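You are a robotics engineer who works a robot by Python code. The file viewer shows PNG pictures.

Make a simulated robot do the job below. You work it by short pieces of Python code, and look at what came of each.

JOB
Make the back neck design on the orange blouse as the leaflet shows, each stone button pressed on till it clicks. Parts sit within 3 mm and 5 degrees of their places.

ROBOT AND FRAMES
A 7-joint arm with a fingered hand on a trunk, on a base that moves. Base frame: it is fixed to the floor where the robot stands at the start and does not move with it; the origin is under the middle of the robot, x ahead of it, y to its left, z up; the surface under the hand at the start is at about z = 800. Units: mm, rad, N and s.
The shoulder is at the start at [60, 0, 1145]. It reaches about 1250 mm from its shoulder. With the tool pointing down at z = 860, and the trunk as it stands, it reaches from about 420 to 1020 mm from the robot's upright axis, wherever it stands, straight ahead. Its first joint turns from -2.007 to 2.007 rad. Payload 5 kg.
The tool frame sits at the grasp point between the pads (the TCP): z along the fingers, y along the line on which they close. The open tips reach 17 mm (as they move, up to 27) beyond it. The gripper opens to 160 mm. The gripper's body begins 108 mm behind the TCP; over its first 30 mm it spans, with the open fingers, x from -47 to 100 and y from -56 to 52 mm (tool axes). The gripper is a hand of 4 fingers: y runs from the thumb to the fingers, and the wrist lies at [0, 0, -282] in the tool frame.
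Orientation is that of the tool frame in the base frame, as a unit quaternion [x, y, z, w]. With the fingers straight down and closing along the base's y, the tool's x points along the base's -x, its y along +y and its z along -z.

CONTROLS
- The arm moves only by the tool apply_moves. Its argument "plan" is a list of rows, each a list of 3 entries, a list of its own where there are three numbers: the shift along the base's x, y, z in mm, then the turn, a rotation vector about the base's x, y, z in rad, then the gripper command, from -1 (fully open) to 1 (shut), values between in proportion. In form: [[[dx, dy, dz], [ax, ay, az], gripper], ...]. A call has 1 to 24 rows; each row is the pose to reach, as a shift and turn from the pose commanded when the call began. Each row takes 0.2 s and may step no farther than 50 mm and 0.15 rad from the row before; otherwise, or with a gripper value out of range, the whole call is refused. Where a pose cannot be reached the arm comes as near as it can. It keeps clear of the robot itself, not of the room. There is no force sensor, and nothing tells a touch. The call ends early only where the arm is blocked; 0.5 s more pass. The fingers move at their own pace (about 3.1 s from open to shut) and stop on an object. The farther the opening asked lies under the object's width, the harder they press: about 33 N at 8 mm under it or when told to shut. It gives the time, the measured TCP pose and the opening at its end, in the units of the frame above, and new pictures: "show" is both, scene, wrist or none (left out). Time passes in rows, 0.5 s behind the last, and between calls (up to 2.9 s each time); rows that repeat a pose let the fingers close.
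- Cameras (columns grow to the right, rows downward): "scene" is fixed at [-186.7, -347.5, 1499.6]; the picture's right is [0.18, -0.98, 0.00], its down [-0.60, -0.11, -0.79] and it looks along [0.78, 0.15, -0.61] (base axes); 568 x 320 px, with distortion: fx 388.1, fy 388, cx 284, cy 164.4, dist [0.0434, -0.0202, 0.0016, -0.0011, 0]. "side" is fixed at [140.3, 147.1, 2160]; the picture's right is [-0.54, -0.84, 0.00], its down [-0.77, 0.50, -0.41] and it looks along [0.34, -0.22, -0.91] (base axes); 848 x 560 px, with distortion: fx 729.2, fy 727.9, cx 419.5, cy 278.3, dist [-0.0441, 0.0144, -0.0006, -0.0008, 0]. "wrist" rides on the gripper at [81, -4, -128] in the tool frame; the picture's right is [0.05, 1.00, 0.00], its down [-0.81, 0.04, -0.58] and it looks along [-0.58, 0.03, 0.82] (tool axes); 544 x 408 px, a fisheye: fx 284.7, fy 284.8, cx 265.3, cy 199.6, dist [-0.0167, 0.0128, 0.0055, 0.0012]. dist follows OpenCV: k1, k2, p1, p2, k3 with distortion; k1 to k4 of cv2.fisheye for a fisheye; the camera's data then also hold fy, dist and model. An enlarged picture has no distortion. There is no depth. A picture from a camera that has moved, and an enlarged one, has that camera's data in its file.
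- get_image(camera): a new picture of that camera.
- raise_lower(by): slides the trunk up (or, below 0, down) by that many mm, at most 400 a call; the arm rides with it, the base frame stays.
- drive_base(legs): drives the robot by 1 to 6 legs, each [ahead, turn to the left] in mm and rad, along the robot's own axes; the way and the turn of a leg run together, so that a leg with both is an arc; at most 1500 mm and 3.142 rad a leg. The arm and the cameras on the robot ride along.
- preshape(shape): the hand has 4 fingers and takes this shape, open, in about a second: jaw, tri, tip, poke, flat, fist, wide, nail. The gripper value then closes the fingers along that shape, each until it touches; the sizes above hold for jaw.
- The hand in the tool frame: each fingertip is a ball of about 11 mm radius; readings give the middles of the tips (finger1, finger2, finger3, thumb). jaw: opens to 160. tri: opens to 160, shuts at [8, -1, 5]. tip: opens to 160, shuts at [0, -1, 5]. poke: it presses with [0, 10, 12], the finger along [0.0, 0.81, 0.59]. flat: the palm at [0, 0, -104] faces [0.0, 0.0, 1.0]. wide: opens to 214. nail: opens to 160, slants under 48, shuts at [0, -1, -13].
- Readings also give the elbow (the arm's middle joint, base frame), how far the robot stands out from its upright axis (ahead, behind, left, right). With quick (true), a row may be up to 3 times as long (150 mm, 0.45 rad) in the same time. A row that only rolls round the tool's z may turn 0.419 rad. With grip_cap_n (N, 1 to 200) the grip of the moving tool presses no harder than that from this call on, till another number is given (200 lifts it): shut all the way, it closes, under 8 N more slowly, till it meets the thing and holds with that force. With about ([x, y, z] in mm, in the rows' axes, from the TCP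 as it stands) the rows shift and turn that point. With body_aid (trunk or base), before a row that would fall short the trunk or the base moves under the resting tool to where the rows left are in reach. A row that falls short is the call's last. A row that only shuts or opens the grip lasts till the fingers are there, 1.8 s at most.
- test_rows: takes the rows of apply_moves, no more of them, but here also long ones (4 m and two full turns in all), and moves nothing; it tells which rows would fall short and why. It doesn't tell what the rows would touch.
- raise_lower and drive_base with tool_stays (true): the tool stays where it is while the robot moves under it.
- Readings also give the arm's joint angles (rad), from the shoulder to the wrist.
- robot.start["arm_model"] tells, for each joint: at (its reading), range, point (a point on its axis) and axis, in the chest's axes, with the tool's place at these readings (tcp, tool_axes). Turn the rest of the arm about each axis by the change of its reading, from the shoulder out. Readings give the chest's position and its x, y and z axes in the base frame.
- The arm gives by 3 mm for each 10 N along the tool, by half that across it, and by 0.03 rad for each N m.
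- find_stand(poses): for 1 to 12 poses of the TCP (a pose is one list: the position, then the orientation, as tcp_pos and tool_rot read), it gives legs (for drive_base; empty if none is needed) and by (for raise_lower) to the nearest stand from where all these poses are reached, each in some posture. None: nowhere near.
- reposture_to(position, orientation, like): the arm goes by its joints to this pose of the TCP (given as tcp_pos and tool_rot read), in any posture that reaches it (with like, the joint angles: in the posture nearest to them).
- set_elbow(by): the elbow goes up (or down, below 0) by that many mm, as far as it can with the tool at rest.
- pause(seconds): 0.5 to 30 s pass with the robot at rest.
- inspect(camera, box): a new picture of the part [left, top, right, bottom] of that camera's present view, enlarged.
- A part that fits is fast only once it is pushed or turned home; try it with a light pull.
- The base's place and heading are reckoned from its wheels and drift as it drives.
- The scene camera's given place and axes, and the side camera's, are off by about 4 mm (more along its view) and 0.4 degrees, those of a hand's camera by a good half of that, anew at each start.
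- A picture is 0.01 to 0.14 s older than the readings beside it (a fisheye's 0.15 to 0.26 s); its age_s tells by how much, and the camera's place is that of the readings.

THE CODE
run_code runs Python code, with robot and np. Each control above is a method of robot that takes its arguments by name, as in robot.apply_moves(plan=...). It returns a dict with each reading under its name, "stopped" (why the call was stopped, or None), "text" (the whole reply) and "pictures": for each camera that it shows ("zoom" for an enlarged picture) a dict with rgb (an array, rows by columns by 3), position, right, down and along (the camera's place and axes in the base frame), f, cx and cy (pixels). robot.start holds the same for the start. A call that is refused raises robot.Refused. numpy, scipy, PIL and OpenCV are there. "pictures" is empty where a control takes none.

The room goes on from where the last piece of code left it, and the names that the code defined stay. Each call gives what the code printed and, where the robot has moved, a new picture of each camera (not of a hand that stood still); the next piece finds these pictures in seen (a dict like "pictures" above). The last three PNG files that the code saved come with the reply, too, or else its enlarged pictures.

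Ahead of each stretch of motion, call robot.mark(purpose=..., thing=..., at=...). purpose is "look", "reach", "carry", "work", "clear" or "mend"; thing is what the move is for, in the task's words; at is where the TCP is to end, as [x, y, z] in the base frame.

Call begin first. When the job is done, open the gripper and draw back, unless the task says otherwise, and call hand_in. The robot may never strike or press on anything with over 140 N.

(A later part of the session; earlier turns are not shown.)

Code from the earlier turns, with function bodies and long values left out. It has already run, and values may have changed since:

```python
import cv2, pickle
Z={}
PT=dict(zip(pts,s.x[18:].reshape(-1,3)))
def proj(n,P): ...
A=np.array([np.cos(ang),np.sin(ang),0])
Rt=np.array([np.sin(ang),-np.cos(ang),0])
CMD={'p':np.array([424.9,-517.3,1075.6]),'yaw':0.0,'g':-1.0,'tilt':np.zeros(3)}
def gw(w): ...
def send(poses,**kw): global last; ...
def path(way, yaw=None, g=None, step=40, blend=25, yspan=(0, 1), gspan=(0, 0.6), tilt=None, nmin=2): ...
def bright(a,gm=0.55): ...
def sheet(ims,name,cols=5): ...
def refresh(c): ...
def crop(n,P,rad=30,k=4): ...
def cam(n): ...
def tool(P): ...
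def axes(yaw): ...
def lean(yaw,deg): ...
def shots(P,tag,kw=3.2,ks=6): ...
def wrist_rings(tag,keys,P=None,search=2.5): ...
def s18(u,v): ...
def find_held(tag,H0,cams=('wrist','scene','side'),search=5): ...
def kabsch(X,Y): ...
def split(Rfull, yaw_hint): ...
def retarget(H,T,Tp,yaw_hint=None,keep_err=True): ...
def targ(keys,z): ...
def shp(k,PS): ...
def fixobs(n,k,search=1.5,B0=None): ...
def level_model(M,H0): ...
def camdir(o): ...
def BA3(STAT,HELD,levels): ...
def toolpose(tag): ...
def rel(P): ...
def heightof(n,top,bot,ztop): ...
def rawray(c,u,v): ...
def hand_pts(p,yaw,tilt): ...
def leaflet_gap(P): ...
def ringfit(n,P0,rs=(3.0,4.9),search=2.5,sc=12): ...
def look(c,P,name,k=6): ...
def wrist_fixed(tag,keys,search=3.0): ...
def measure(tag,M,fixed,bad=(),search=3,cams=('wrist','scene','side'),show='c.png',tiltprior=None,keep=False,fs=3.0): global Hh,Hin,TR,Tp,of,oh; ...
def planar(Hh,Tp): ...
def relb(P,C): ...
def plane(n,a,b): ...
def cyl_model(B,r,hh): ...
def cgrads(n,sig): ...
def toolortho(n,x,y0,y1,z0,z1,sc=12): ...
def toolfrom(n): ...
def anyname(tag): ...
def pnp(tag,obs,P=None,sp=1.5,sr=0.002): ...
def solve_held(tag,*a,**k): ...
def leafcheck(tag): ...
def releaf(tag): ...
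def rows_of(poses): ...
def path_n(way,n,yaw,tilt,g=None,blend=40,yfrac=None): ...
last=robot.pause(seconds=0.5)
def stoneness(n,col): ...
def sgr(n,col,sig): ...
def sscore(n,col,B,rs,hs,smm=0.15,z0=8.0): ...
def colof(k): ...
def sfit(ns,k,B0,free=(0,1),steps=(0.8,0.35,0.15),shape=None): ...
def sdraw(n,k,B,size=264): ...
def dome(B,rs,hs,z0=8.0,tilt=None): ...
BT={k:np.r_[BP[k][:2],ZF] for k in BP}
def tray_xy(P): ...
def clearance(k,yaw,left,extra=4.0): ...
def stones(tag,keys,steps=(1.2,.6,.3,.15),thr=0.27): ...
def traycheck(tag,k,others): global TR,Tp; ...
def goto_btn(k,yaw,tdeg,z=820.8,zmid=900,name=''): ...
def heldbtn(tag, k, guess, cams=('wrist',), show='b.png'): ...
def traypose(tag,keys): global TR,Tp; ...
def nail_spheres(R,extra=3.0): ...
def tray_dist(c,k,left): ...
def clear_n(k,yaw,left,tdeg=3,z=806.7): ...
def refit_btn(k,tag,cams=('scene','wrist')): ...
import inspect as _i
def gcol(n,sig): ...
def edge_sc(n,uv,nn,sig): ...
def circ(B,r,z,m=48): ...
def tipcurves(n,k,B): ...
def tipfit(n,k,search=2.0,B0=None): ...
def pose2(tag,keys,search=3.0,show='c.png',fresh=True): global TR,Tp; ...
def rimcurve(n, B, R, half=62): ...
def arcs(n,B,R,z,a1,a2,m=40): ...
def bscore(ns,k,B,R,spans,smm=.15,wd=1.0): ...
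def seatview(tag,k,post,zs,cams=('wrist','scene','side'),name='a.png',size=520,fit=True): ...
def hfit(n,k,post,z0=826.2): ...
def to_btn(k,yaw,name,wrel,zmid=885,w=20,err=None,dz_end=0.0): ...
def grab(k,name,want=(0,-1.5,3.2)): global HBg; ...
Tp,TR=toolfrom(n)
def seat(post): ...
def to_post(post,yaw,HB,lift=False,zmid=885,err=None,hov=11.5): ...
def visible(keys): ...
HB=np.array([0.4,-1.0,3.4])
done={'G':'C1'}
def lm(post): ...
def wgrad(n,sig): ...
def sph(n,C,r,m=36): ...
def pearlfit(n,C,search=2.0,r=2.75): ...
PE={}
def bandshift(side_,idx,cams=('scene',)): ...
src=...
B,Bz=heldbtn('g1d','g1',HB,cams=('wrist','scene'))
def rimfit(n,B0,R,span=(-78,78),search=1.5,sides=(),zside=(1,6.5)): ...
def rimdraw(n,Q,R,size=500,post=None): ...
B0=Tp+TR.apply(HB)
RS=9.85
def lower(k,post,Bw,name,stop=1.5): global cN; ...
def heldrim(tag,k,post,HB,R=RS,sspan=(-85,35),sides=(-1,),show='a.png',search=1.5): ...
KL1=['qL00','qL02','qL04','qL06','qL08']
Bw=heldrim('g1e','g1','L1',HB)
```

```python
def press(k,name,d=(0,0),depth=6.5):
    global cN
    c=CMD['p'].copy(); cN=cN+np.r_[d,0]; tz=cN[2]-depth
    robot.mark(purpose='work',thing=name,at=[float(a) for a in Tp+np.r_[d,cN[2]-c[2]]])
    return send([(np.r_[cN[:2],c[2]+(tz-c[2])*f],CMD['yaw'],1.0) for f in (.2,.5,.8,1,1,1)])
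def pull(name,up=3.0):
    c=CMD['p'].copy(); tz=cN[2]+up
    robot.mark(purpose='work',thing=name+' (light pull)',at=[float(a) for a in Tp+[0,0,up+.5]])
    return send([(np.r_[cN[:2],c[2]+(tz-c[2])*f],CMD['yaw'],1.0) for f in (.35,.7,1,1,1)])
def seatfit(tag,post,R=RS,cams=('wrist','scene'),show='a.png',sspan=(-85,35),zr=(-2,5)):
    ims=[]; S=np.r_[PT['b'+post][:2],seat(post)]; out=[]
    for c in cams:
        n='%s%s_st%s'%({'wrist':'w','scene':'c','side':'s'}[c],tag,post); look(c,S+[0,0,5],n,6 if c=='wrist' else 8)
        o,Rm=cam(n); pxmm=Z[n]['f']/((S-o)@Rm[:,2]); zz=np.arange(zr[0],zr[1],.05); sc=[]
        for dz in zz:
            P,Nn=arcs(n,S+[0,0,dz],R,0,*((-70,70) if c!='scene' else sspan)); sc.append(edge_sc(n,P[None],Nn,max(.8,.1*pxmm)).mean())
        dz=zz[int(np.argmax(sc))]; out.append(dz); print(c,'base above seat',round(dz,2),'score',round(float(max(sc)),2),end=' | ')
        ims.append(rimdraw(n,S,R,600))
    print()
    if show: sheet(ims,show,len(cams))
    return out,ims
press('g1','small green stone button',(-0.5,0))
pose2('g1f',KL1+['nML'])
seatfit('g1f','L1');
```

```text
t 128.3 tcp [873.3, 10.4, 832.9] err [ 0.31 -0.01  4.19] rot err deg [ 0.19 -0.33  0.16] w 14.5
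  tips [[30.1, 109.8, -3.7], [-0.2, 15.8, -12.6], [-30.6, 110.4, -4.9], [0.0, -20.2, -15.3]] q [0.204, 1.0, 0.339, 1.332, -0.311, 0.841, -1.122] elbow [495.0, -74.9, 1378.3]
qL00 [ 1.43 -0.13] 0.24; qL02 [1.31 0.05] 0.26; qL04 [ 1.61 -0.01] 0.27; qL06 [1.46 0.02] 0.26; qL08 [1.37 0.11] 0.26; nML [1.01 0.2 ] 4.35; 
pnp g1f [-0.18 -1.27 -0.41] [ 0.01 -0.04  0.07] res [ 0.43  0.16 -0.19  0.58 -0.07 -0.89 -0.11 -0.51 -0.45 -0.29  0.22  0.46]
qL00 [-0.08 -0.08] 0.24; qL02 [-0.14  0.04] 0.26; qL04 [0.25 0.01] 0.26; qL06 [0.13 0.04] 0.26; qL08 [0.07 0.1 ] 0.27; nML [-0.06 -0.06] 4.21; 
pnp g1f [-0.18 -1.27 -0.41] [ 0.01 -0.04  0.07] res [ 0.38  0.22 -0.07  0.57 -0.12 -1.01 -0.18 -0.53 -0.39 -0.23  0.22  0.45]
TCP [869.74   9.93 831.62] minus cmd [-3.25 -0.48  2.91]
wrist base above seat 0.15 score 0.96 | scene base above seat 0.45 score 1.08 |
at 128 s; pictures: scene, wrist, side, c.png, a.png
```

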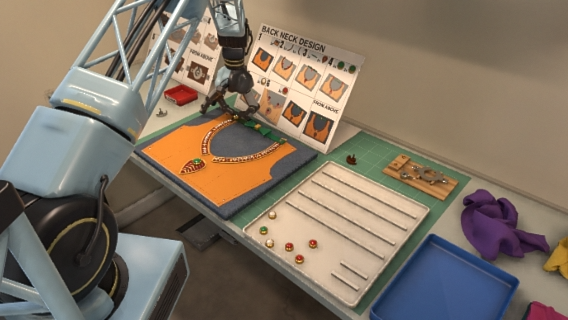

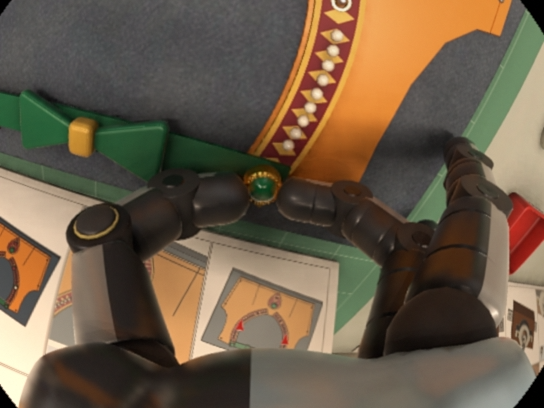

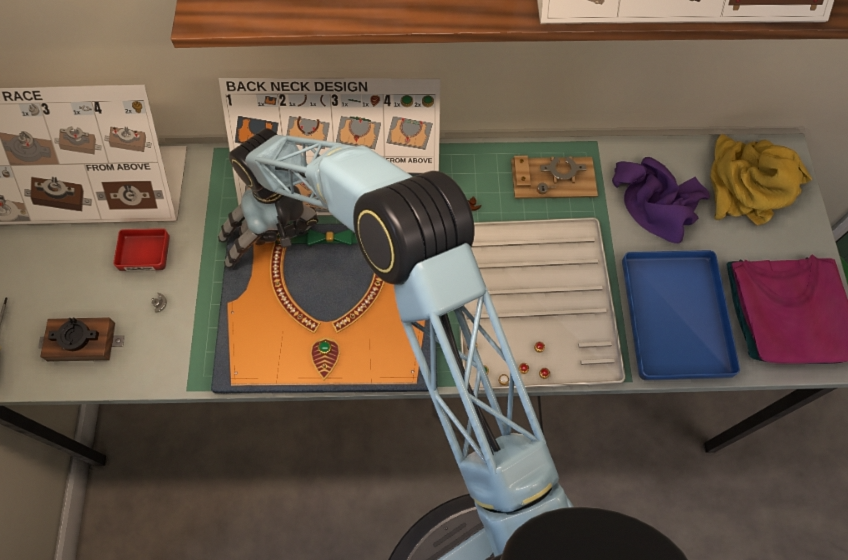

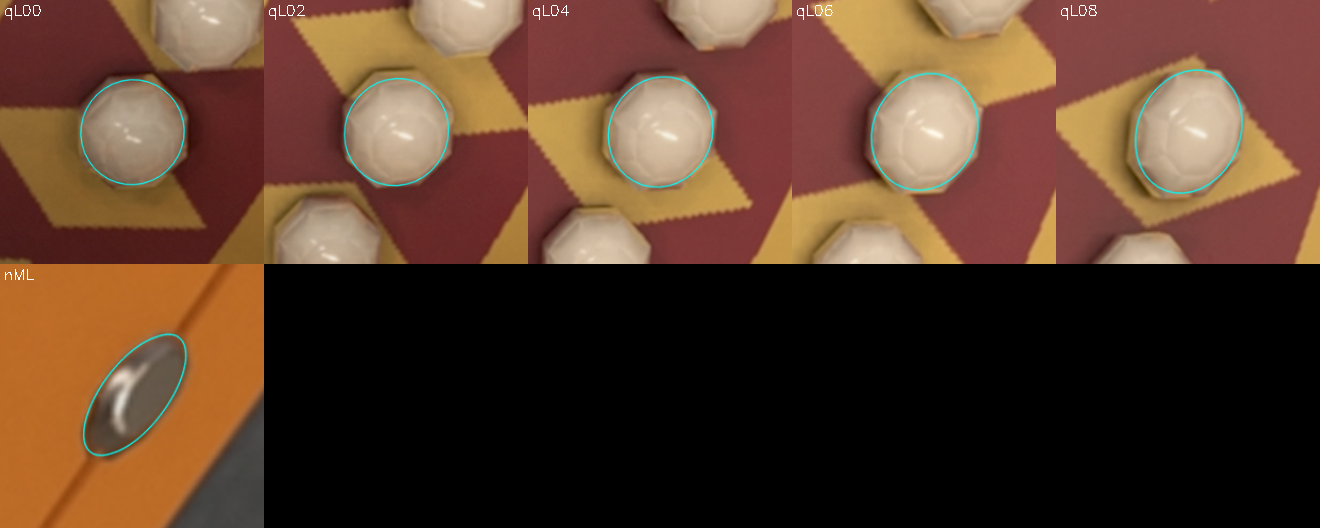

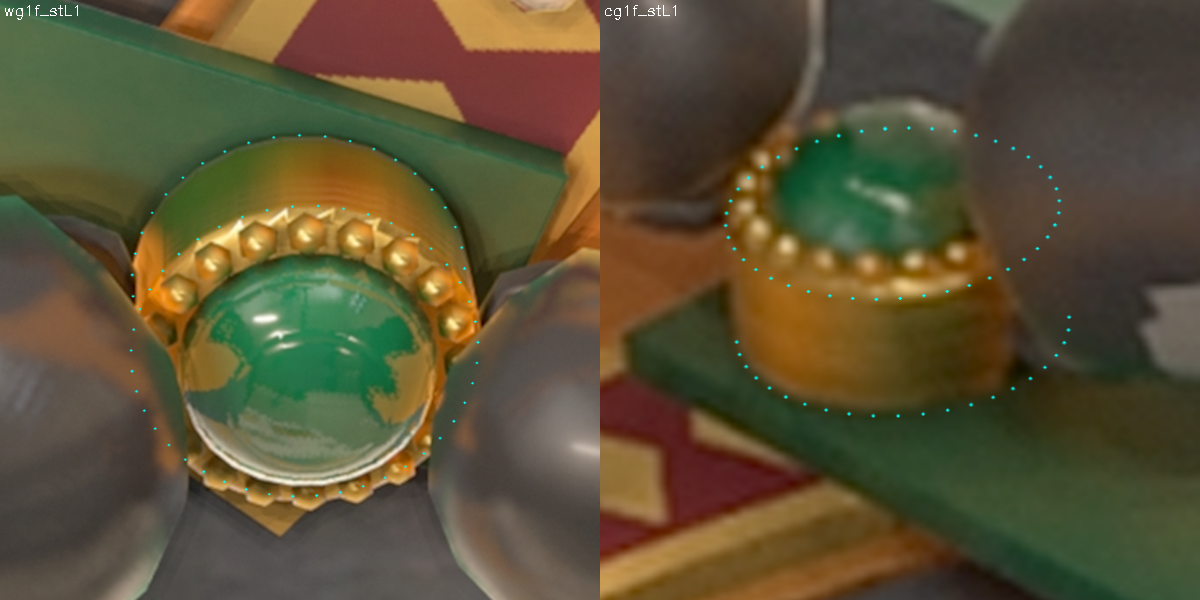

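```python
pull('small green stone button',3.5)
pose2('g1g',KL1+['nML'])
seatfit('g1g','L1'); print('seat in tool',tool(np.r_[PT['bL1'][:2],seat('L1')]))
```

```text
t 129.8 tcp [872.4, 9.8, 839.4] err [-0.59 -0.61  0.69] rot err deg [ 0.21 -0.21  0.16] w 7.4
  tips [[29.9, 117.5, -8.8], [-0.1, 13.0, -12.5], [-30.0, 117.2, -9.0], [0.3, -16.5, -13.7]] q [0.206, 0.991, 0.34, 1.333, -0.309, 0.85, -1.122] elbow [492.9, -73.7, 1380.5]
qL00 [ 1.55 -0.19] 0.24; qL02 [ 1.46 -0.1 ] 0.26; qL04 [ 1.82 -0.19] 0.27; qL06 [ 1.73 -0.16] 0.26; qL08 [ 1.67 -0.13] 0.26; nML [ 1.4  -0.16] 4.32; 
pnp g1g [-0.11 -1.36 -0.86] [ 0.   -0.04  0.05] res [ 0.21  0.34 -0.14  0.71  0.02 -0.87 -0.08 -0.58 -0.22 -0.38  0.12  0.36]
qL00 [-0.11 -0.02] 0.24; qL02 [-0.17  0.07] 0.26; qL04 [ 0.19 -0.02] 0.27; qL06 [0.13 0.01] 0.26; qL08 [0.1  0.07] 0.27; nML [-0.04 -0.04] 4.39; 
pnp g1g [-0.12 -1.35 -0.87] [ 0.   -0.04  0.05] res [ 0.2   0.35 -0.14  0.69  0.05 -0.82 -0.04 -0.58 -0.26 -0.41  0.11  0.36]
TCP [870.22   9.38 837.09] minus cmd [-2.76 -1.03 -1.62]
wrist base above seat -0.1 score 0.84 | scene base above seat 0.45 score 1.05 | 
seat in tool [ 0.76 -0.86  8.25]
at 130 s; pictures: scene, wrist, side, c.png, a.png
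```

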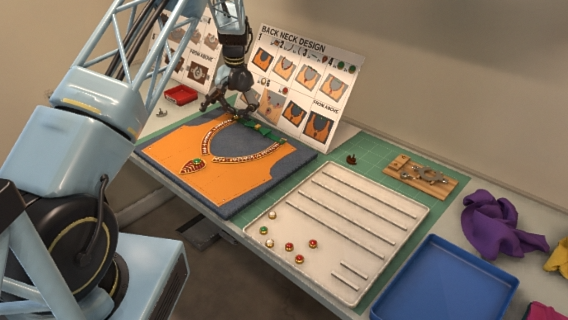

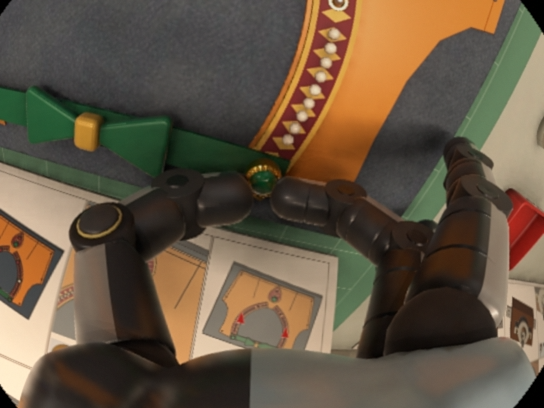

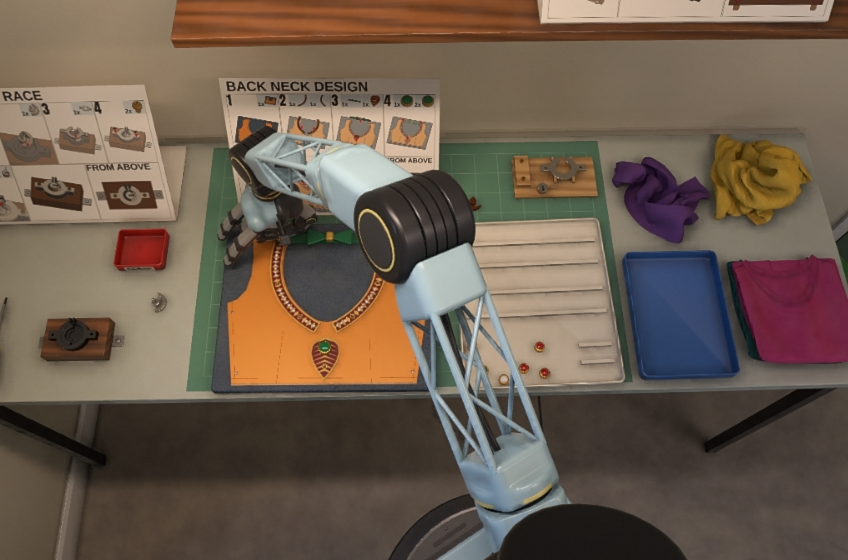

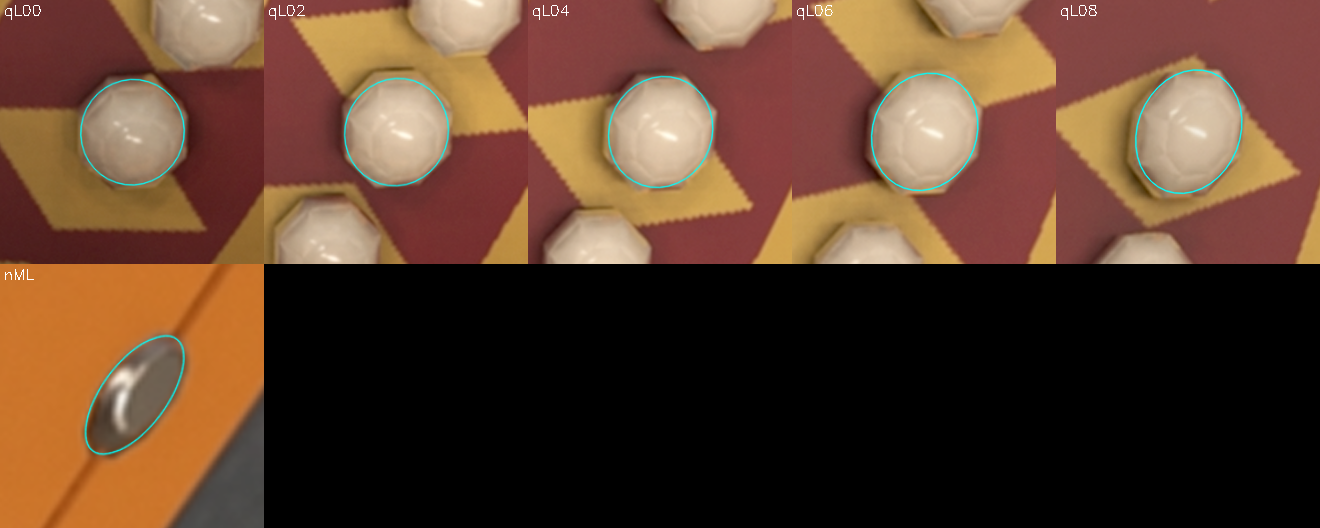

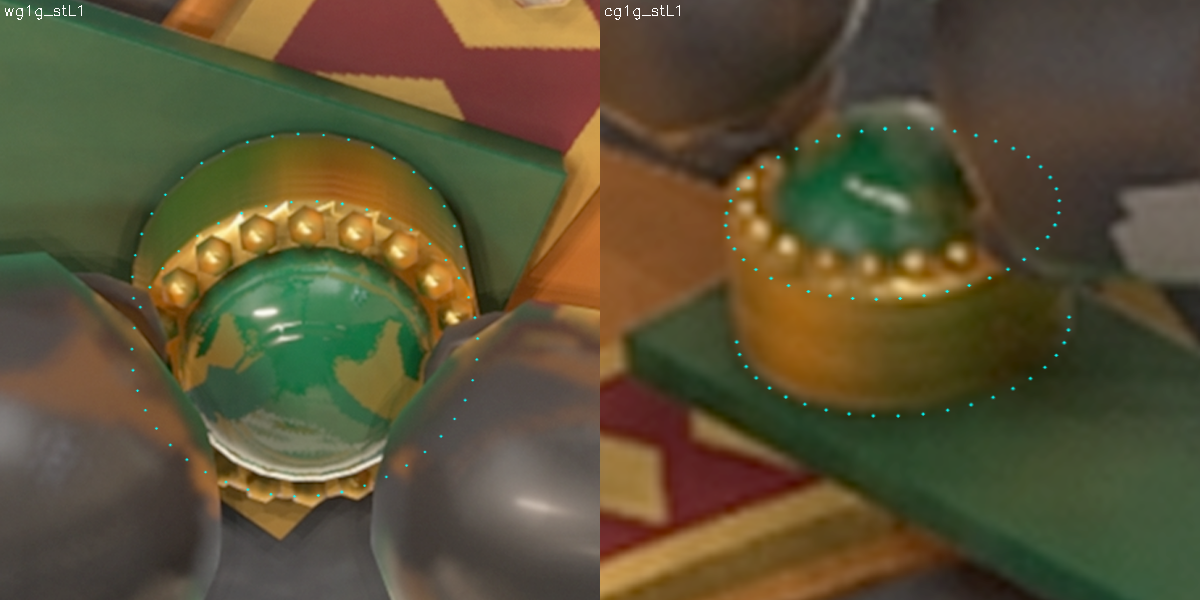

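```python
done['g1']='L1'
ERT=np.array([-1.0,-2.2,-1.8]); ZP=806.6
def to_btn(k,yaw,name,wrel=20,zmid=885,w=20,err=None,dz_end=0.0):
    err=ERT if err is None else err
    fw,ty=axes(yaw); tl=lean(yaw,3); gT=np.r_[BT[k][:2],ZP]+1.2*ty; g=gT-err+[0,0,dz_end]
    c=CMD['p'].copy()
    pre=[(c+[0,0,.5],CMD['yaw'],gw(wrel),CMD['tilt']),(c+[0,0,5],CMD['yaw'],gw(wrel),CMD['tilt']),(c+[0,0,15],CMD['yaw'],gw(wrel),CMD['tilt'])]
    sv=dict(CMD); CMD.update(p=c+[0,0,15],g=gw(wrel))
    d=(g-c)*[1,1,0]; d/=np.linalg.norm(d)
    P=path([np.r_[(c+d*25)[:2],zmid],np.r_[(g-d*15)[:2],zmid-12],g+[0,0,32],g+[0,0,13]],yaw=yaw,tilt=tl,g=gw(w),step=47,yspan=(.08,.85),gspan=(.1,.4),blend=40)
    CMD.update(sv)
    P=pre+P+[(g+[0,0,dz],yaw,gw(w),tl) for dz in (6,2,0,0,0)]
    robot.mark(purpose='reach',thing=name,at=[float(a) for a in gT])
    return P
def go(P,**kw):
    t=robot.test_rows(plan=rows_of(P[:24]))['text']
    if 'every row is in reach' not in t or len(P)>24: print(len(P),t); raise RuntimeError('not run')
    return send(P,**kw)
P=to_btn('g2',25,'small green stone button'); print(len(P),leaflet_gap(P[:8]))
go(P,grip_cap_n=10)
traycheck('g2a','g2',['w1','w2','r1','r2','r3'])
seatfit('g2a','L1',cams=('scene','side'),show='b.png',sspan=(-80,80));
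```

```text
22 [ 50.  53.  58.  68.  88. 106. 121. 136.]
t 135.1 tcp [417.7, -181.4, 807.1] err [-0.76 -1.47 -1.3 ] rot err deg [-0.21  0.11  0.07] w 20.7
  tips [[29.8, 125.1, -14.9], [0.2, 21.4, -12.3], [-30.3, 124.7, -15.2], [-0.2, -22.6, -14.1]] q [0.764, 0.6, 0.305, 2.429, -0.686, 0.225, -1.838] elbow [297.5, -211.6, 1532.5]
g2 [-0.76  1.15] 0.48; w1 [-0.58  1.52] 0.43; w2 [-1.25  1.62] 0.4; r1 [-0.67  1.03] 0.49; r2 [-0.82  1.28] 0.42; 
pnp g2a [-1.71  0.12  0.36] [0.01 0.01 0.04] res [ 2.96  0.35 -0.14 -0.64 -3.59  1.56  0.42 -0.68  0.01 -0.99]
g2 [ 0.08 -0.27] 0.39; w1 [0.03 0.35] 0.32; w2 [-0.43  0.27] 0.29; r1 [ 0.2  -0.08] 0.39; r2 [ 0.07 -0.04] 0.32; 
pnp g2a [-1.78  0.12  0.56] [ 0.   -0.04  0.11] res [ 4.23  0.14 -0.93 -0.6  -3.29  1.89  0.2  -0.81  0.59 -0.87]
TCP [ 418.13 -182.28  805.32] minus cmd [-0.33 -2.34 -3.08] button base in tool [ 0.54 -0.88  1.88]
scene base above seat 0.35 score 1.05 | side base above seat 0.4 score 1.01 |
at 135 s; pictures: scene, wrist, side, c.png, a.png, b.png
```

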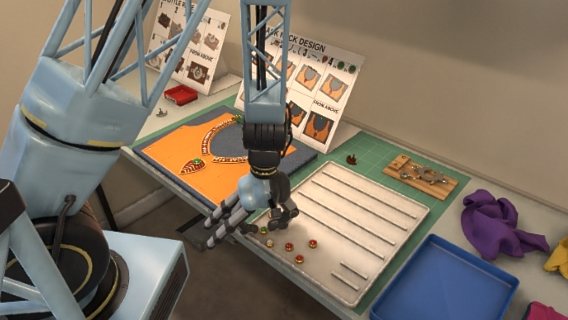

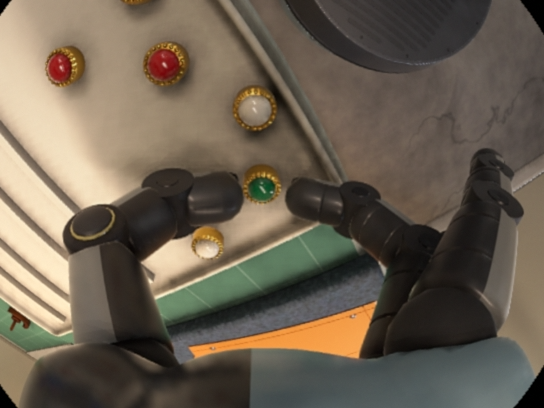

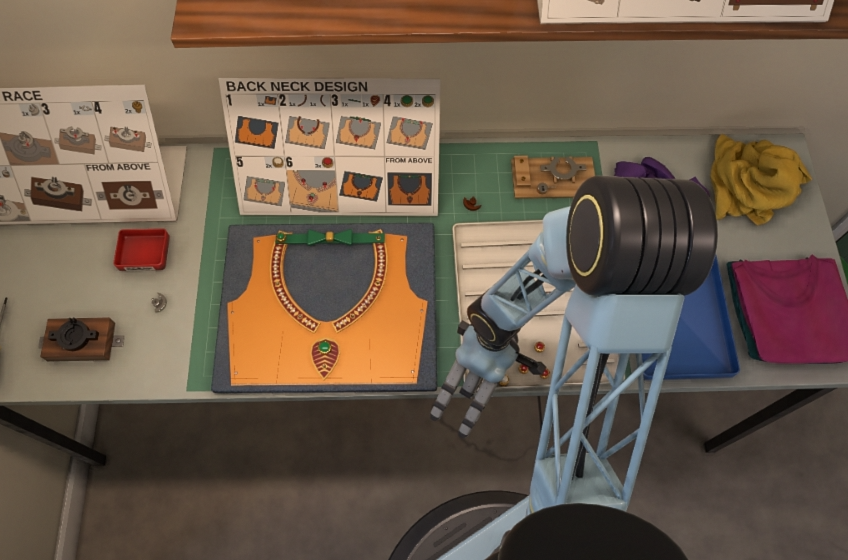

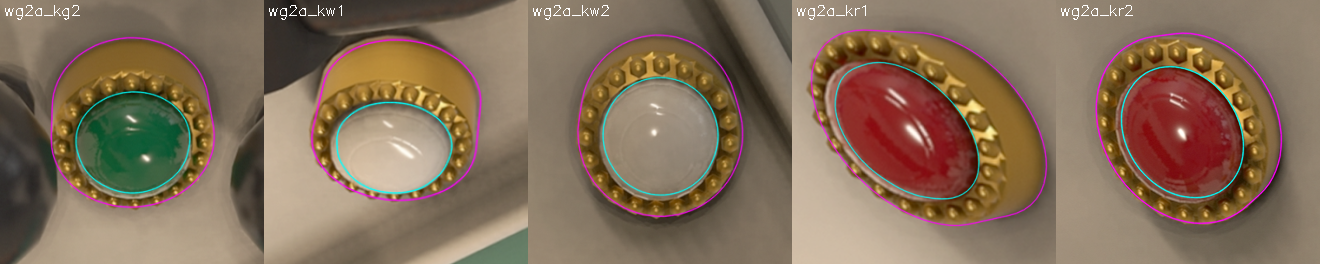

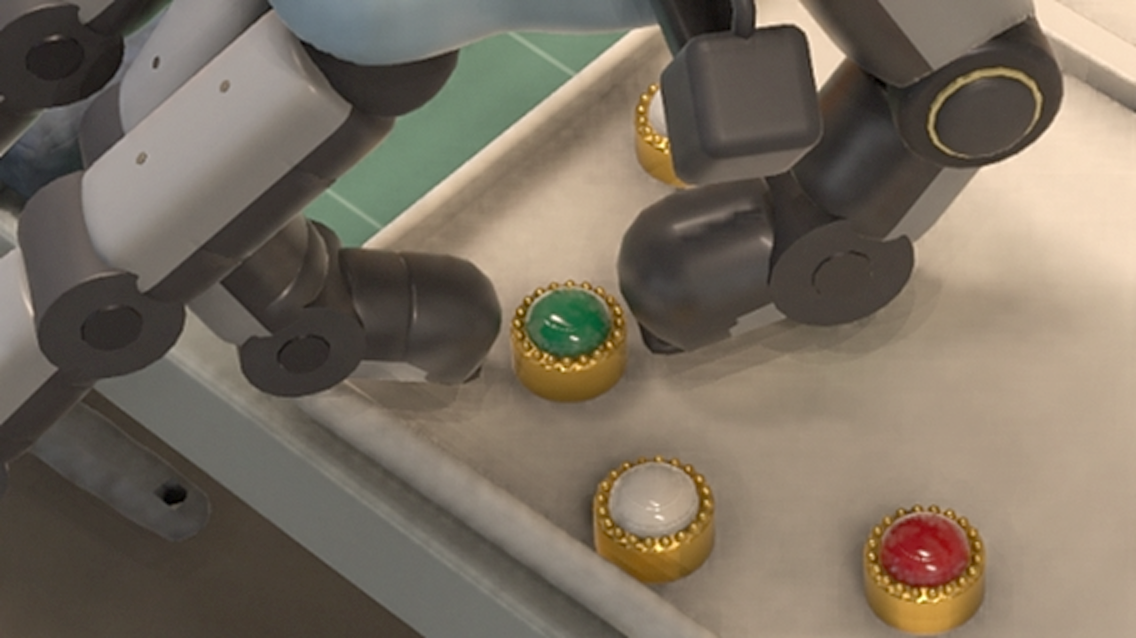

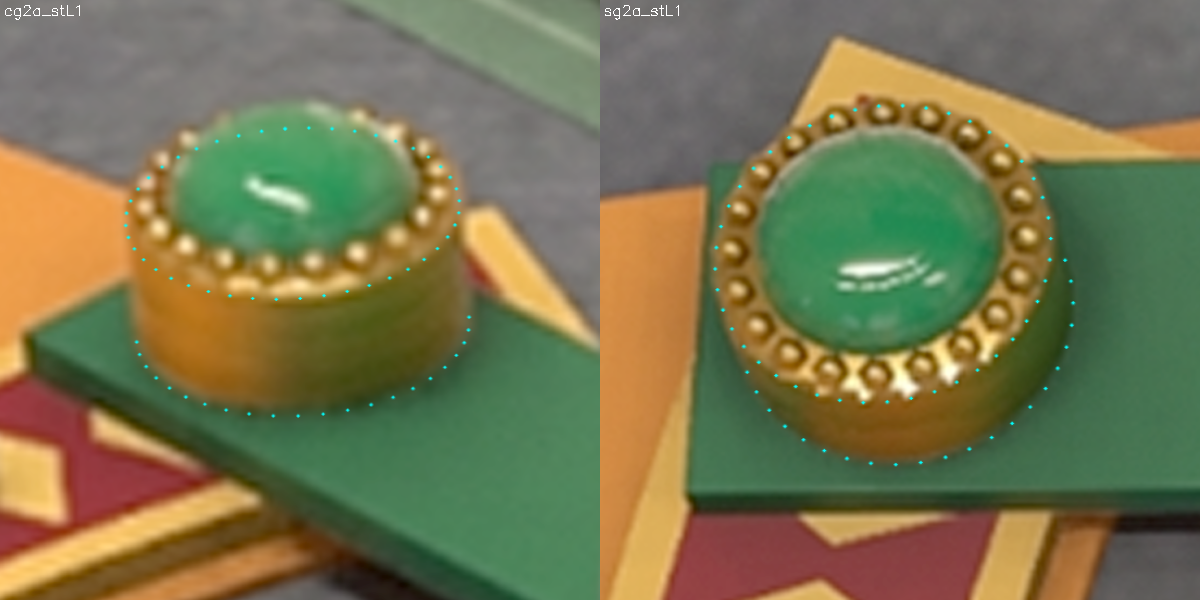

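```python
def pickcarry(k,post,yaw,name,others,want=(0.1,-1.1,3.1),err=None):
    global HB
    r=grab(k,name,want)
    if not 10.5<r['grip_width']<15: raise RuntimeError('grip?')
    traypose(k+'b',others) if len(others)>=2 else None
    if len(others)>=2:
        n='w%sb_hb'%k; B0=np.r_[(Tp+TR.apply(want))[:2],803.4]; look('wrist',B0+[0,0,5],n,6); Bw,s=rimfit(n,B0,RS,search=2.2); HB=tool(Bw); print('held',HB,s)
        HB=np.array([np.clip(HB[0],-1,1.2),np.clip(HB[1],-1.6,-.5),HB[2]])
    else: HB=np.array(want)+[0.1,0,0.2]
    P,tgt=to_post(post,yaw,HB,lift=True,err=err)
    print(len(P),'leaflet',leaflet_gap(P[-5:]))
    robot.mark(purpose='carry',thing=name,at=[float(a) for a in tgt-[0,0,11.5]])
    return go(P)
pickcarry('g2','R1',-3,'small green stone button',['w1','w2','r1','r2'],err=np.array([-3.0,-0.5,-2.8]))
refresh('wrist'); refresh('scene'); refresh('side')
print(visible(lm('R1')+list(PE)))
o_=bandshift('R',[0,4,8],('scene',))
```

```text
corr [-0.46 -0.04  1.23]
t 136.6 tcp [420.0, -180.9, 808.8] err [ 2.   -0.93 -0.83] rot err deg [-0.21  0.11  0.07] w 12.8
  tips [[29.7, 112.3, -5.4], [-0.1, 15.7, -12.0], [-30.3, 113.6, -5.9], [-0.1, -20.2, -15.1]] q [0.768, 0.599, 0.309, 2.431, -0.684, 0.229, -1.84] elbow [296.6, -209.5, 1531.4]
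w1 [-0.52  1.89] 0.45; w2 [-0.66  1.85] 0.42; r1 [-0.19  1.86] 0.49; r2 [-0.21  1.68] 0.43; 
pnp g2b [-1.74 -0.29 -0.35] [-0.01 -0.05  0.08] res [ 0.33  0.04 -1.41  1.34 -0.18 -0.76  1.36 -1.07]
w1 [-0.05  0.24] 0.33; w2 [-0.33  0.26] 0.29; r1 [ 0.15 -0.01] 0.41; r2 [ 0.12 -0.17] 0.33; 
pnp g2b [-1.94 -0.36 -0.09] [-0.03 -0.08  0.13] res [ 0.05  0.25 -1.71  1.12 -0.15 -1.    2.38 -0.93]
TCP [ 418.12 -182.43  806.4 ] minus cmd [ 0.12 -2.45 -3.23]
held [ 0.32 -0.96  2.95] 0.7169066170870128
19 leaflet [50. 37. 36. 36. 36.]
t 140.6 tcp [766.7, -160.2, 844.2] err [-0.34 -2.52 -1.9 ] rot err deg [ 0.09 -0.15  0.01] w 12.0
  tips [[30.1, 110.7, -3.8], [-0.1, 15.7, -12.0], [-30.3, 110.9, -3.9], [0.6, -19.0, -14.2]] q [0.52, 0.871, 0.408, 1.613, -0.382, 0.747, -1.48] elbow [423.1, -188.4, 1433.5]
['bR2', 'nTR', 'qL09', 'qL10', 'qL11', 'qL12', 'qR00', 'qR01', 'qR02', 'qR03', 'qR04', 'qR05', 'qR06', 'qR07', 'qR08']
scene qR00 [ 0.11 -0.52] 0.21
scene qR04 [-0.13 -0.37] 0.24
scene qR08 [-0.31 -0.31] 0.25
at 141 s; pictures: scene, wrist, side, 1165_zoom.png, 1166_zoom.png, 1167_zoom.png
```

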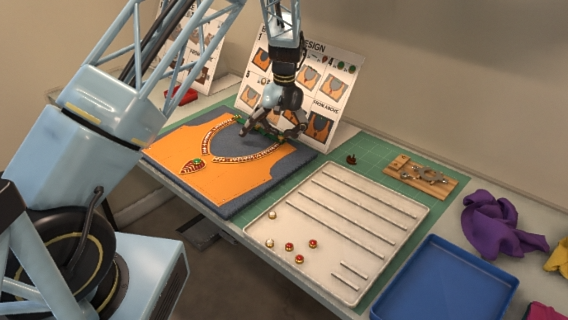

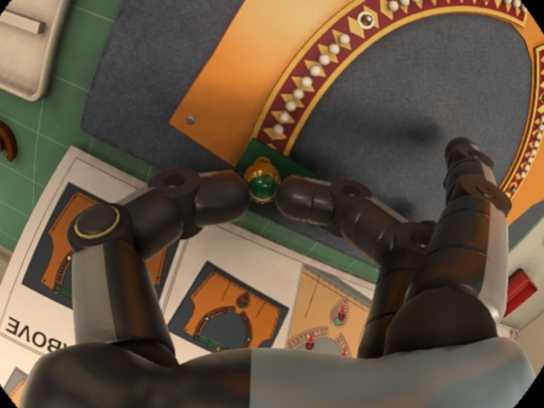

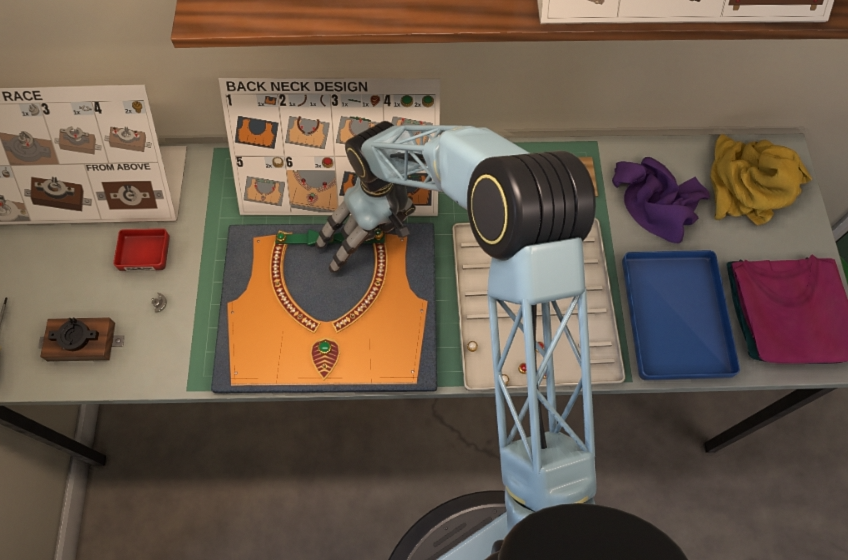

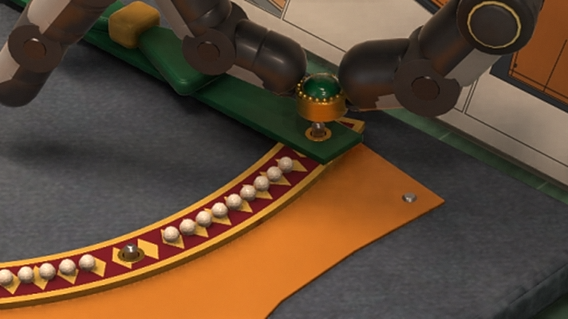

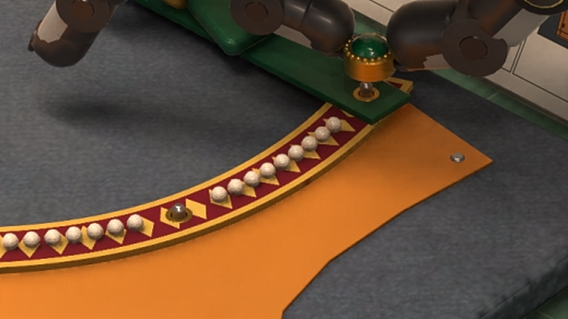

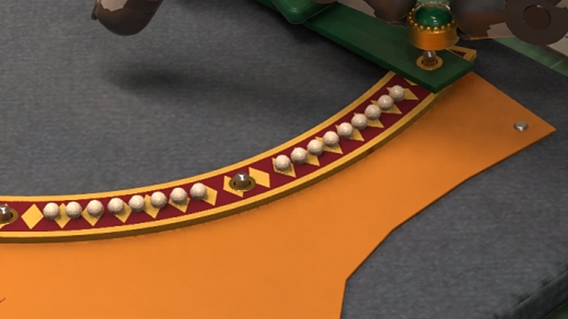

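```python
KR1=['qR00','qR02','qR04','qR06','qR08','bR2','nTR','qL10']
pose2('g2d',KR1)
Bw=heldrim('g2d','g2','R1',HB,sspan=(-80,70),sides=(-1,1),search=2.2)
from collections import OrderedDict
print('spare tips',[np.round([(Tp+TR.apply(t)-PT['bR1'])@A,(Tp+TR.apply(t)-PT['bR1'])@-Rt,(Tp+TR.apply(t))[2]],1) for t in (last['fingertips'][0],last['fingertips'][2])])
```

```text
qR00 [-0.58  0.02] 0.25; qR02 [-0.64  0.08] 0.25; qR04 [-0.31 -0.04] 0.25; qR06 [-0.43 -0.07] 0.25; qR08 [-0.46  0.02] 0.26; bR2 [-0.47  0.13] 1.19; nTR [-0.71  0.35] 2.66; qL10 [-0.64 -1.09] 0.21; 
pnp g2d [-0.37  0.39  0.11] [-0.05  0.12  0.  ] res [ 0.11  0.   -0.13  0.36  0.46 -0.93  0.54 -0.32  0.14 -0.06 -0.77  0.32  0.45  0.22]
qR00 [ 0.01 -0.02] 0.25; qR02 [-0.11  0.01] 0.26; qR04 [ 0.19 -0.11] 0.26; qR06 [ 0.07 -0.11] 0.25; qR08 [ 0.01 -0.05] 0.26; bR2 [0.   0.09] 1.21; nTR [-0.1   0.27] 2.79; qL10 [-0.05 -0.17] 0.21; 
pnp g2d [-0.36  0.41  0.06] [-0.05  0.11 -0.  ] res [ 0.11 -0.05 -0.04  0.45  0.52 -0.79  0.48 -0.27  0.19  0.02 -0.83  0.19  0.41  0.23]
TCP [ 765.91 -159.16  843.8 ] minus cmd [-1.13 -1.49 -2.3 ]
in tool [ 0.84 -0.97  2.95] from seat: wrist [ 1.35 -0.96 12.  ] 1.3 | scene [-0.25 -1.93 12.  ] 0.86
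spare tips [array([-78.7,  82. , 853.7]), array([-26.3, 112.1, 853.9])]
at 141 s; pictures: c.png, a.png
```

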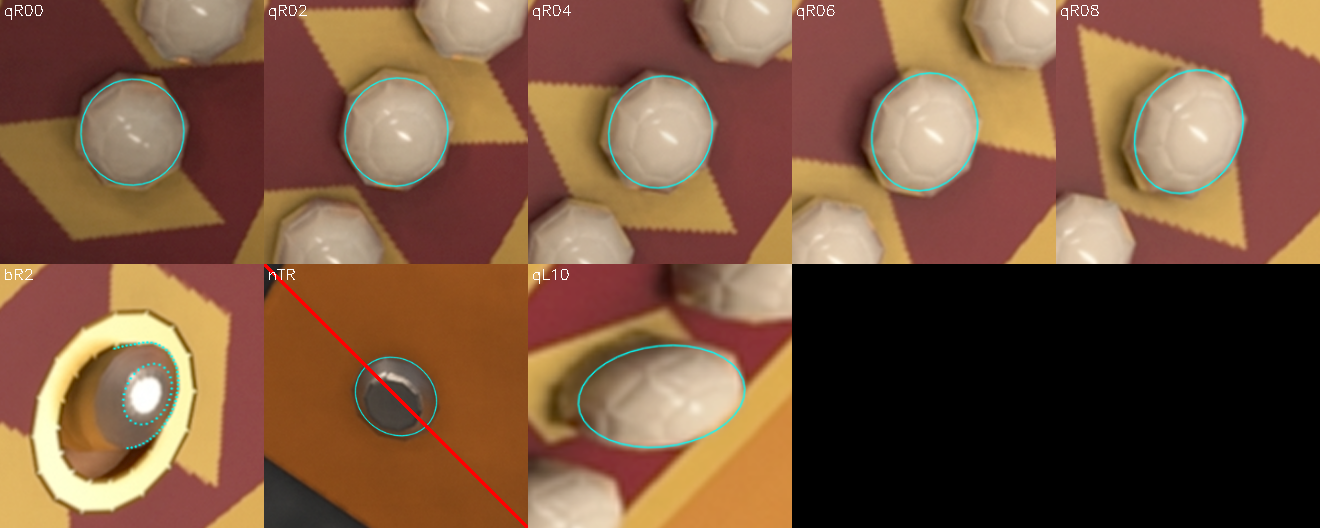

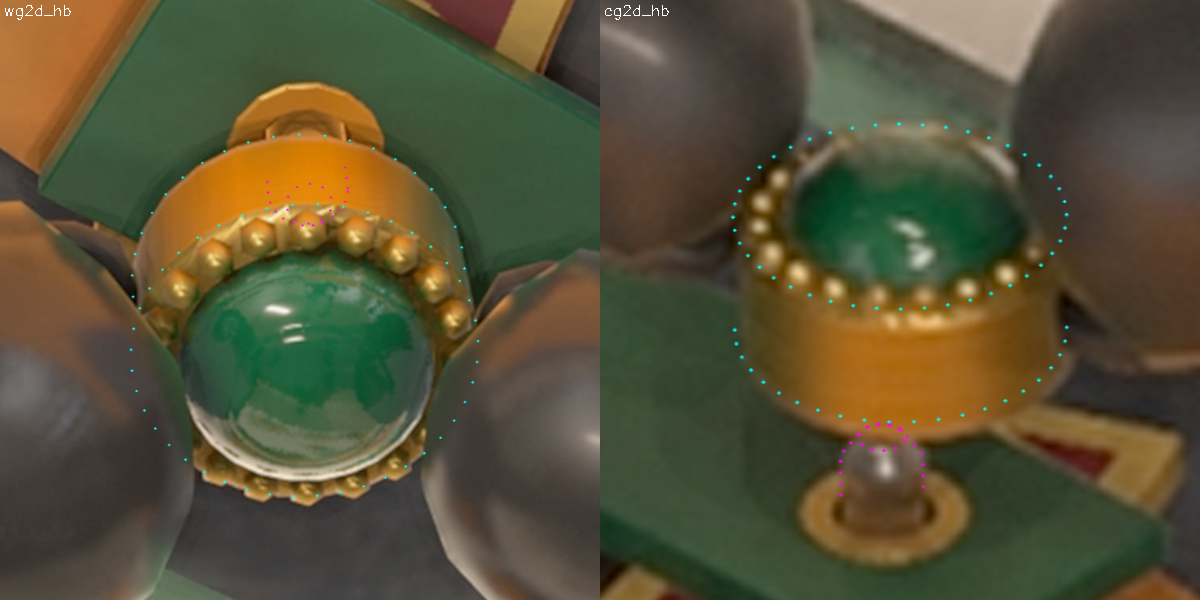

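```python
def tri_rim(tag,Bw,R=RS,sspan=(-80,70),sides=(-1,1),bias=(0,0),ds=np.arange(-1,3.01,.5)):
    nw,nc='w%s_hb'%tag,'c%s_hb'%tag; o,_=cam(nw); d=Bw-o; d/=-d[2]; rows=[]
    for dz in ds:
        Q=Bw+d*dz; Q1,s1=rimfit(nw,Q,R,search=.4); Q2,s2=rimfit(nc,Q1,R,sspan,sides=sides,search=2.5); rows.append((dz,Q1,Q2-np.r_[bias,0],s1,s2))
        print(dz,tool(Q1),round(s1,3),'scene-wrist',(rows[-1][2]-Q1)[:2],round(s2,2))
    return rows
n='cg2d_hb'; Bp,sc,im,_,_=tipfit(n,'bR1',1.0); print('post in scene',Bp-PT['bR1'],sc)
Qe,uv,ime=ringfit(n,np.r_[PT['bR1'][:2],829.2],search=1.5); print('eyelet scene',Qe-PT['bR1'])
n='wg2d_e'; look('wrist',np.r_[PT['bR1'][:2],829.2],n); Qe2,uv,ime2=ringfit(n,np.r_[PT['bR1'][:2],829.2],search=1.5); print('eyelet wrist',Qe2-PT['bR1'])
rows=tri_rim('g2d',Bw)
look('side',Bw+[0,0,4],'sg2d_hb',8)
ims=[]
for n in ('cg2d_hb','sg2d_hb'):
    o,Rm=cam(n); pxmm=Z[n]['f']/((Bw-o)@Rm[:,2]); rad=int(24*pxmm); ims.append(cv2.resize(bright(crop(n,Bw,rad,8),.55),(760,760)))
sheet(ims,'a.png',2)
sheet([rimdraw(n,rows[5][1],RS,600,'R1') for n in ('wg2d_hb','cg2d_hb','sg2d_hb')],'b.png',3)
```

```text
post in scene [ 0.09 -0.06  0.  ] 0.8493720959693559
eyelet scene [-1.04 -0.33  6.27]
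eyelet wrist [-1.02  0.03  6.27]
-1.0 [ 1.3  -0.95  1.95] 1.29 scene-wrist [-2.65 -1.22] 0.86
-0.5 [ 1.07 -0.94  2.45] 1.302 scene-wrist [-2.15 -1.1 ] 0.86
0.0 [ 0.82 -0.96  2.95] 1.303 scene-wrist [-1.62 -0.97] 0.86
0.5 [ 0.54 -0.96  3.45] 1.297 scene-wrist [-1.23 -0.88] 0.86
1.0 [ 0.29 -0.95  3.95] 1.285 scene-wrist [-0.77 -0.75] 0.86
1.5 [ 0.06 -0.95  4.45] 1.269 scene-wrist [-0.3  -0.65] 0.86
2.0 [-0.19 -0.94  4.96] 1.246 scene-wrist [ 0.2  -0.53] 0.87
2.5 [-0.44 -0.93  5.46] 1.222 scene-wrist [ 0.7 -0.4] 0.87
3.0 [-0.69 -0.93  5.96] 1.204 scene-wrist [ 1.15 -0.28] 0.87
at 141 s; pictures: a.png, b.png
```

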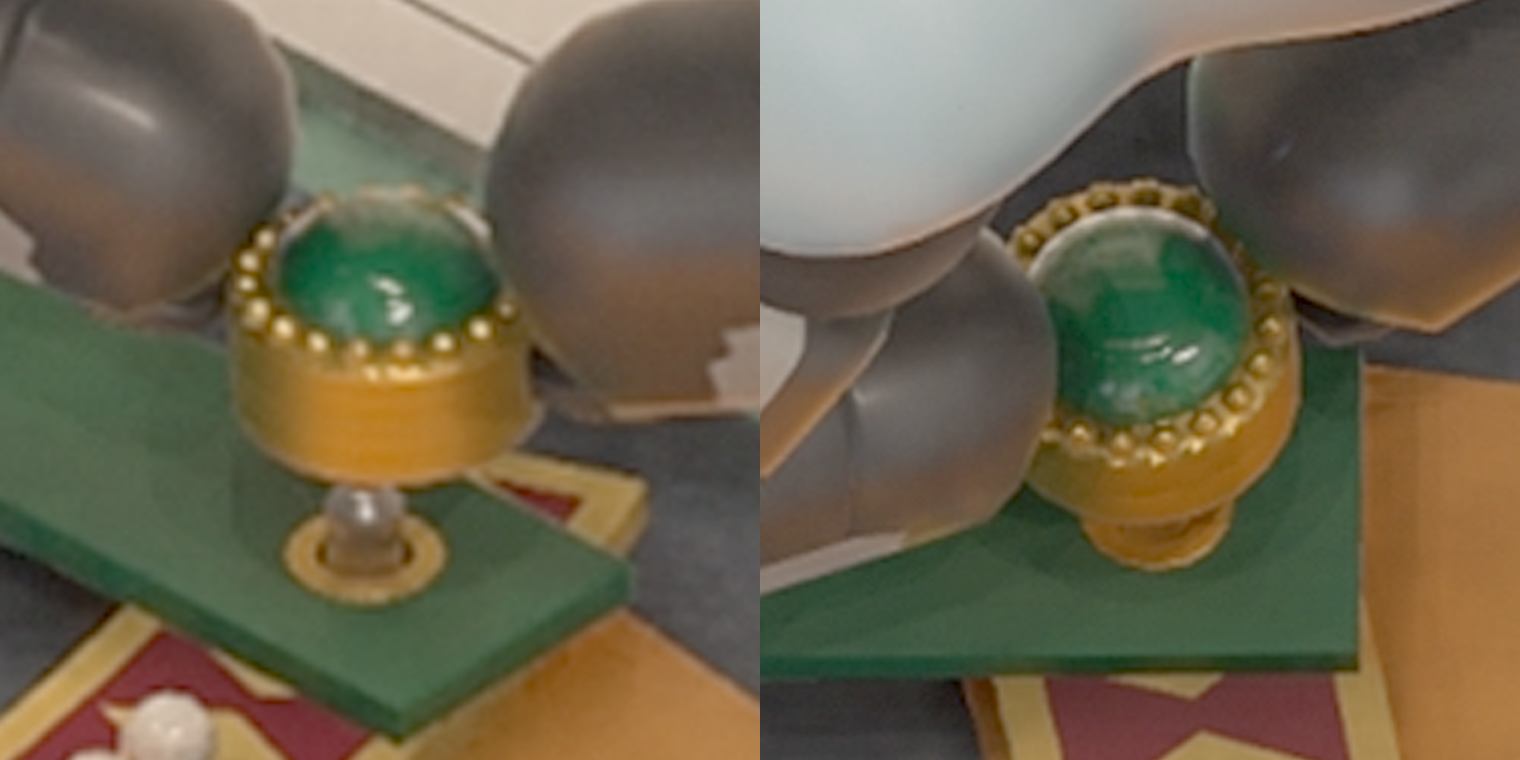

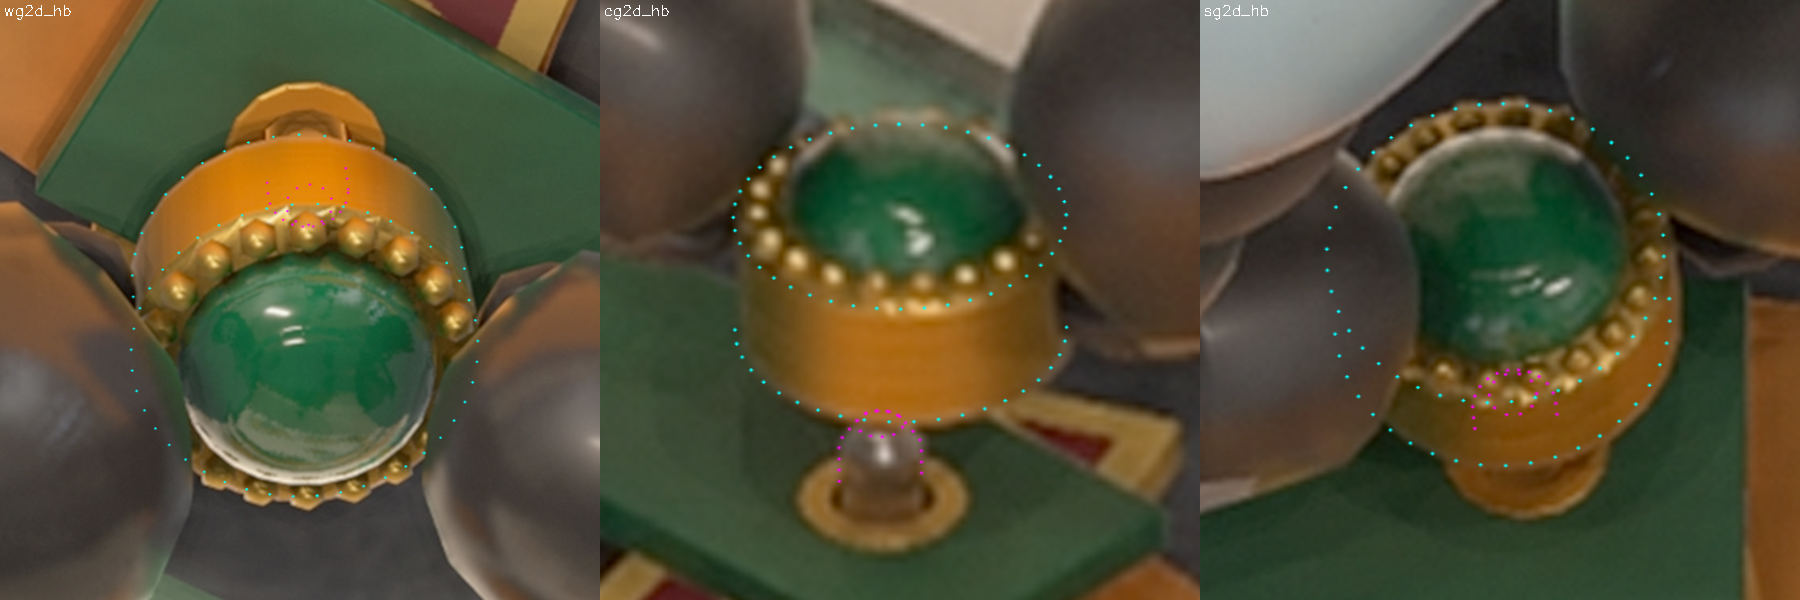

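```python
Bw=rows[5][1]+[0,-0.25,0]; HB=tool(rows[5][1]); print(Bw-PT['bR1'],HB)
lower('g2','R1',Bw,'small green stone button')
pose2('g2e',KR1)
Bw=heldrim('g2e','g2','R1',HB,sspan=(-80,70),sides=(-1,1))
```

```text
[ 2.13 -1.14 16.37] [ 0.06 -0.95  4.45]
corr [-2.13  1.14  0.  ] drop 10.499326428682707
t 142.1 tcp [766.3, -157.5, 835.8] err [ 1.4  -0.97 -1.3 ] rot err deg [ 0.09 -0.15  0.01] w 12.0
  tips [[30.1, 110.7, -3.8], [-0.1, 15.7, -12.0], [-30.3, 110.9, -3.9], [0.6, -19.0, -14.2]] q [0.517, 0.88, 0.403, 1.62, -0.386, 0.731, -1.475] elbow [424.4, -186.9, 1434.2]
qR00 [0.62 0.05] 0.25; qR02 [0.65 0.11] 0.26; qR04 [0.98 0.02] 0.26; qR06 [0.95 0.05] 0.25; qR08 [0.92 0.14] 0.26; bR2 [0.97 0.22] 1.22; nTR [0.23 0.29] 2.47; qL10 [ 0.86 -1.57] 0.2; 
pnp g2e [-0.57 -0.55 -0.84] [-0.04  0.18 -0.05] res [ 0.25  0.23  0.06  0.35  0.53 -0.77  0.41 -0.42 -0.02 -0.02 -0.89  0.19  0.52  0.1 ]
qR00 [-0.05 -0.05] 0.25; qR02 [-0.08 -0.02] 0.25; qR04 [ 0.19 -0.11] 0.26; qR06 [ 0.1  -0.08] 0.25; qR08 [-0.02  0.01] 0.26; bR2 [-0.03  0.15] 1.2; nTR [-0.38  0.07] 2.54; qL10 [-0.02 -0.11] 0.2; 
pnp g2e [-0.59 -0.59 -0.77] [-0.04  0.19 -0.05] res [ 0.22  0.24  0.11  0.35  0.57 -0.79  0.46 -0.46  0.06  0.05 -1.01  0.16  0.54  0.14]
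TCP [ 763.12 -157.88  834.93] minus cmd [-1.78 -1.34 -2.17]
in tool [-0.14 -1.01  4.45] from seat: wrist [-0.45  0.32  1.63] 1.32 | scene [-0.22  0.19  1.63] 1.01
at 142 s; pictures: scene, wrist, side, c.png, a.png
```

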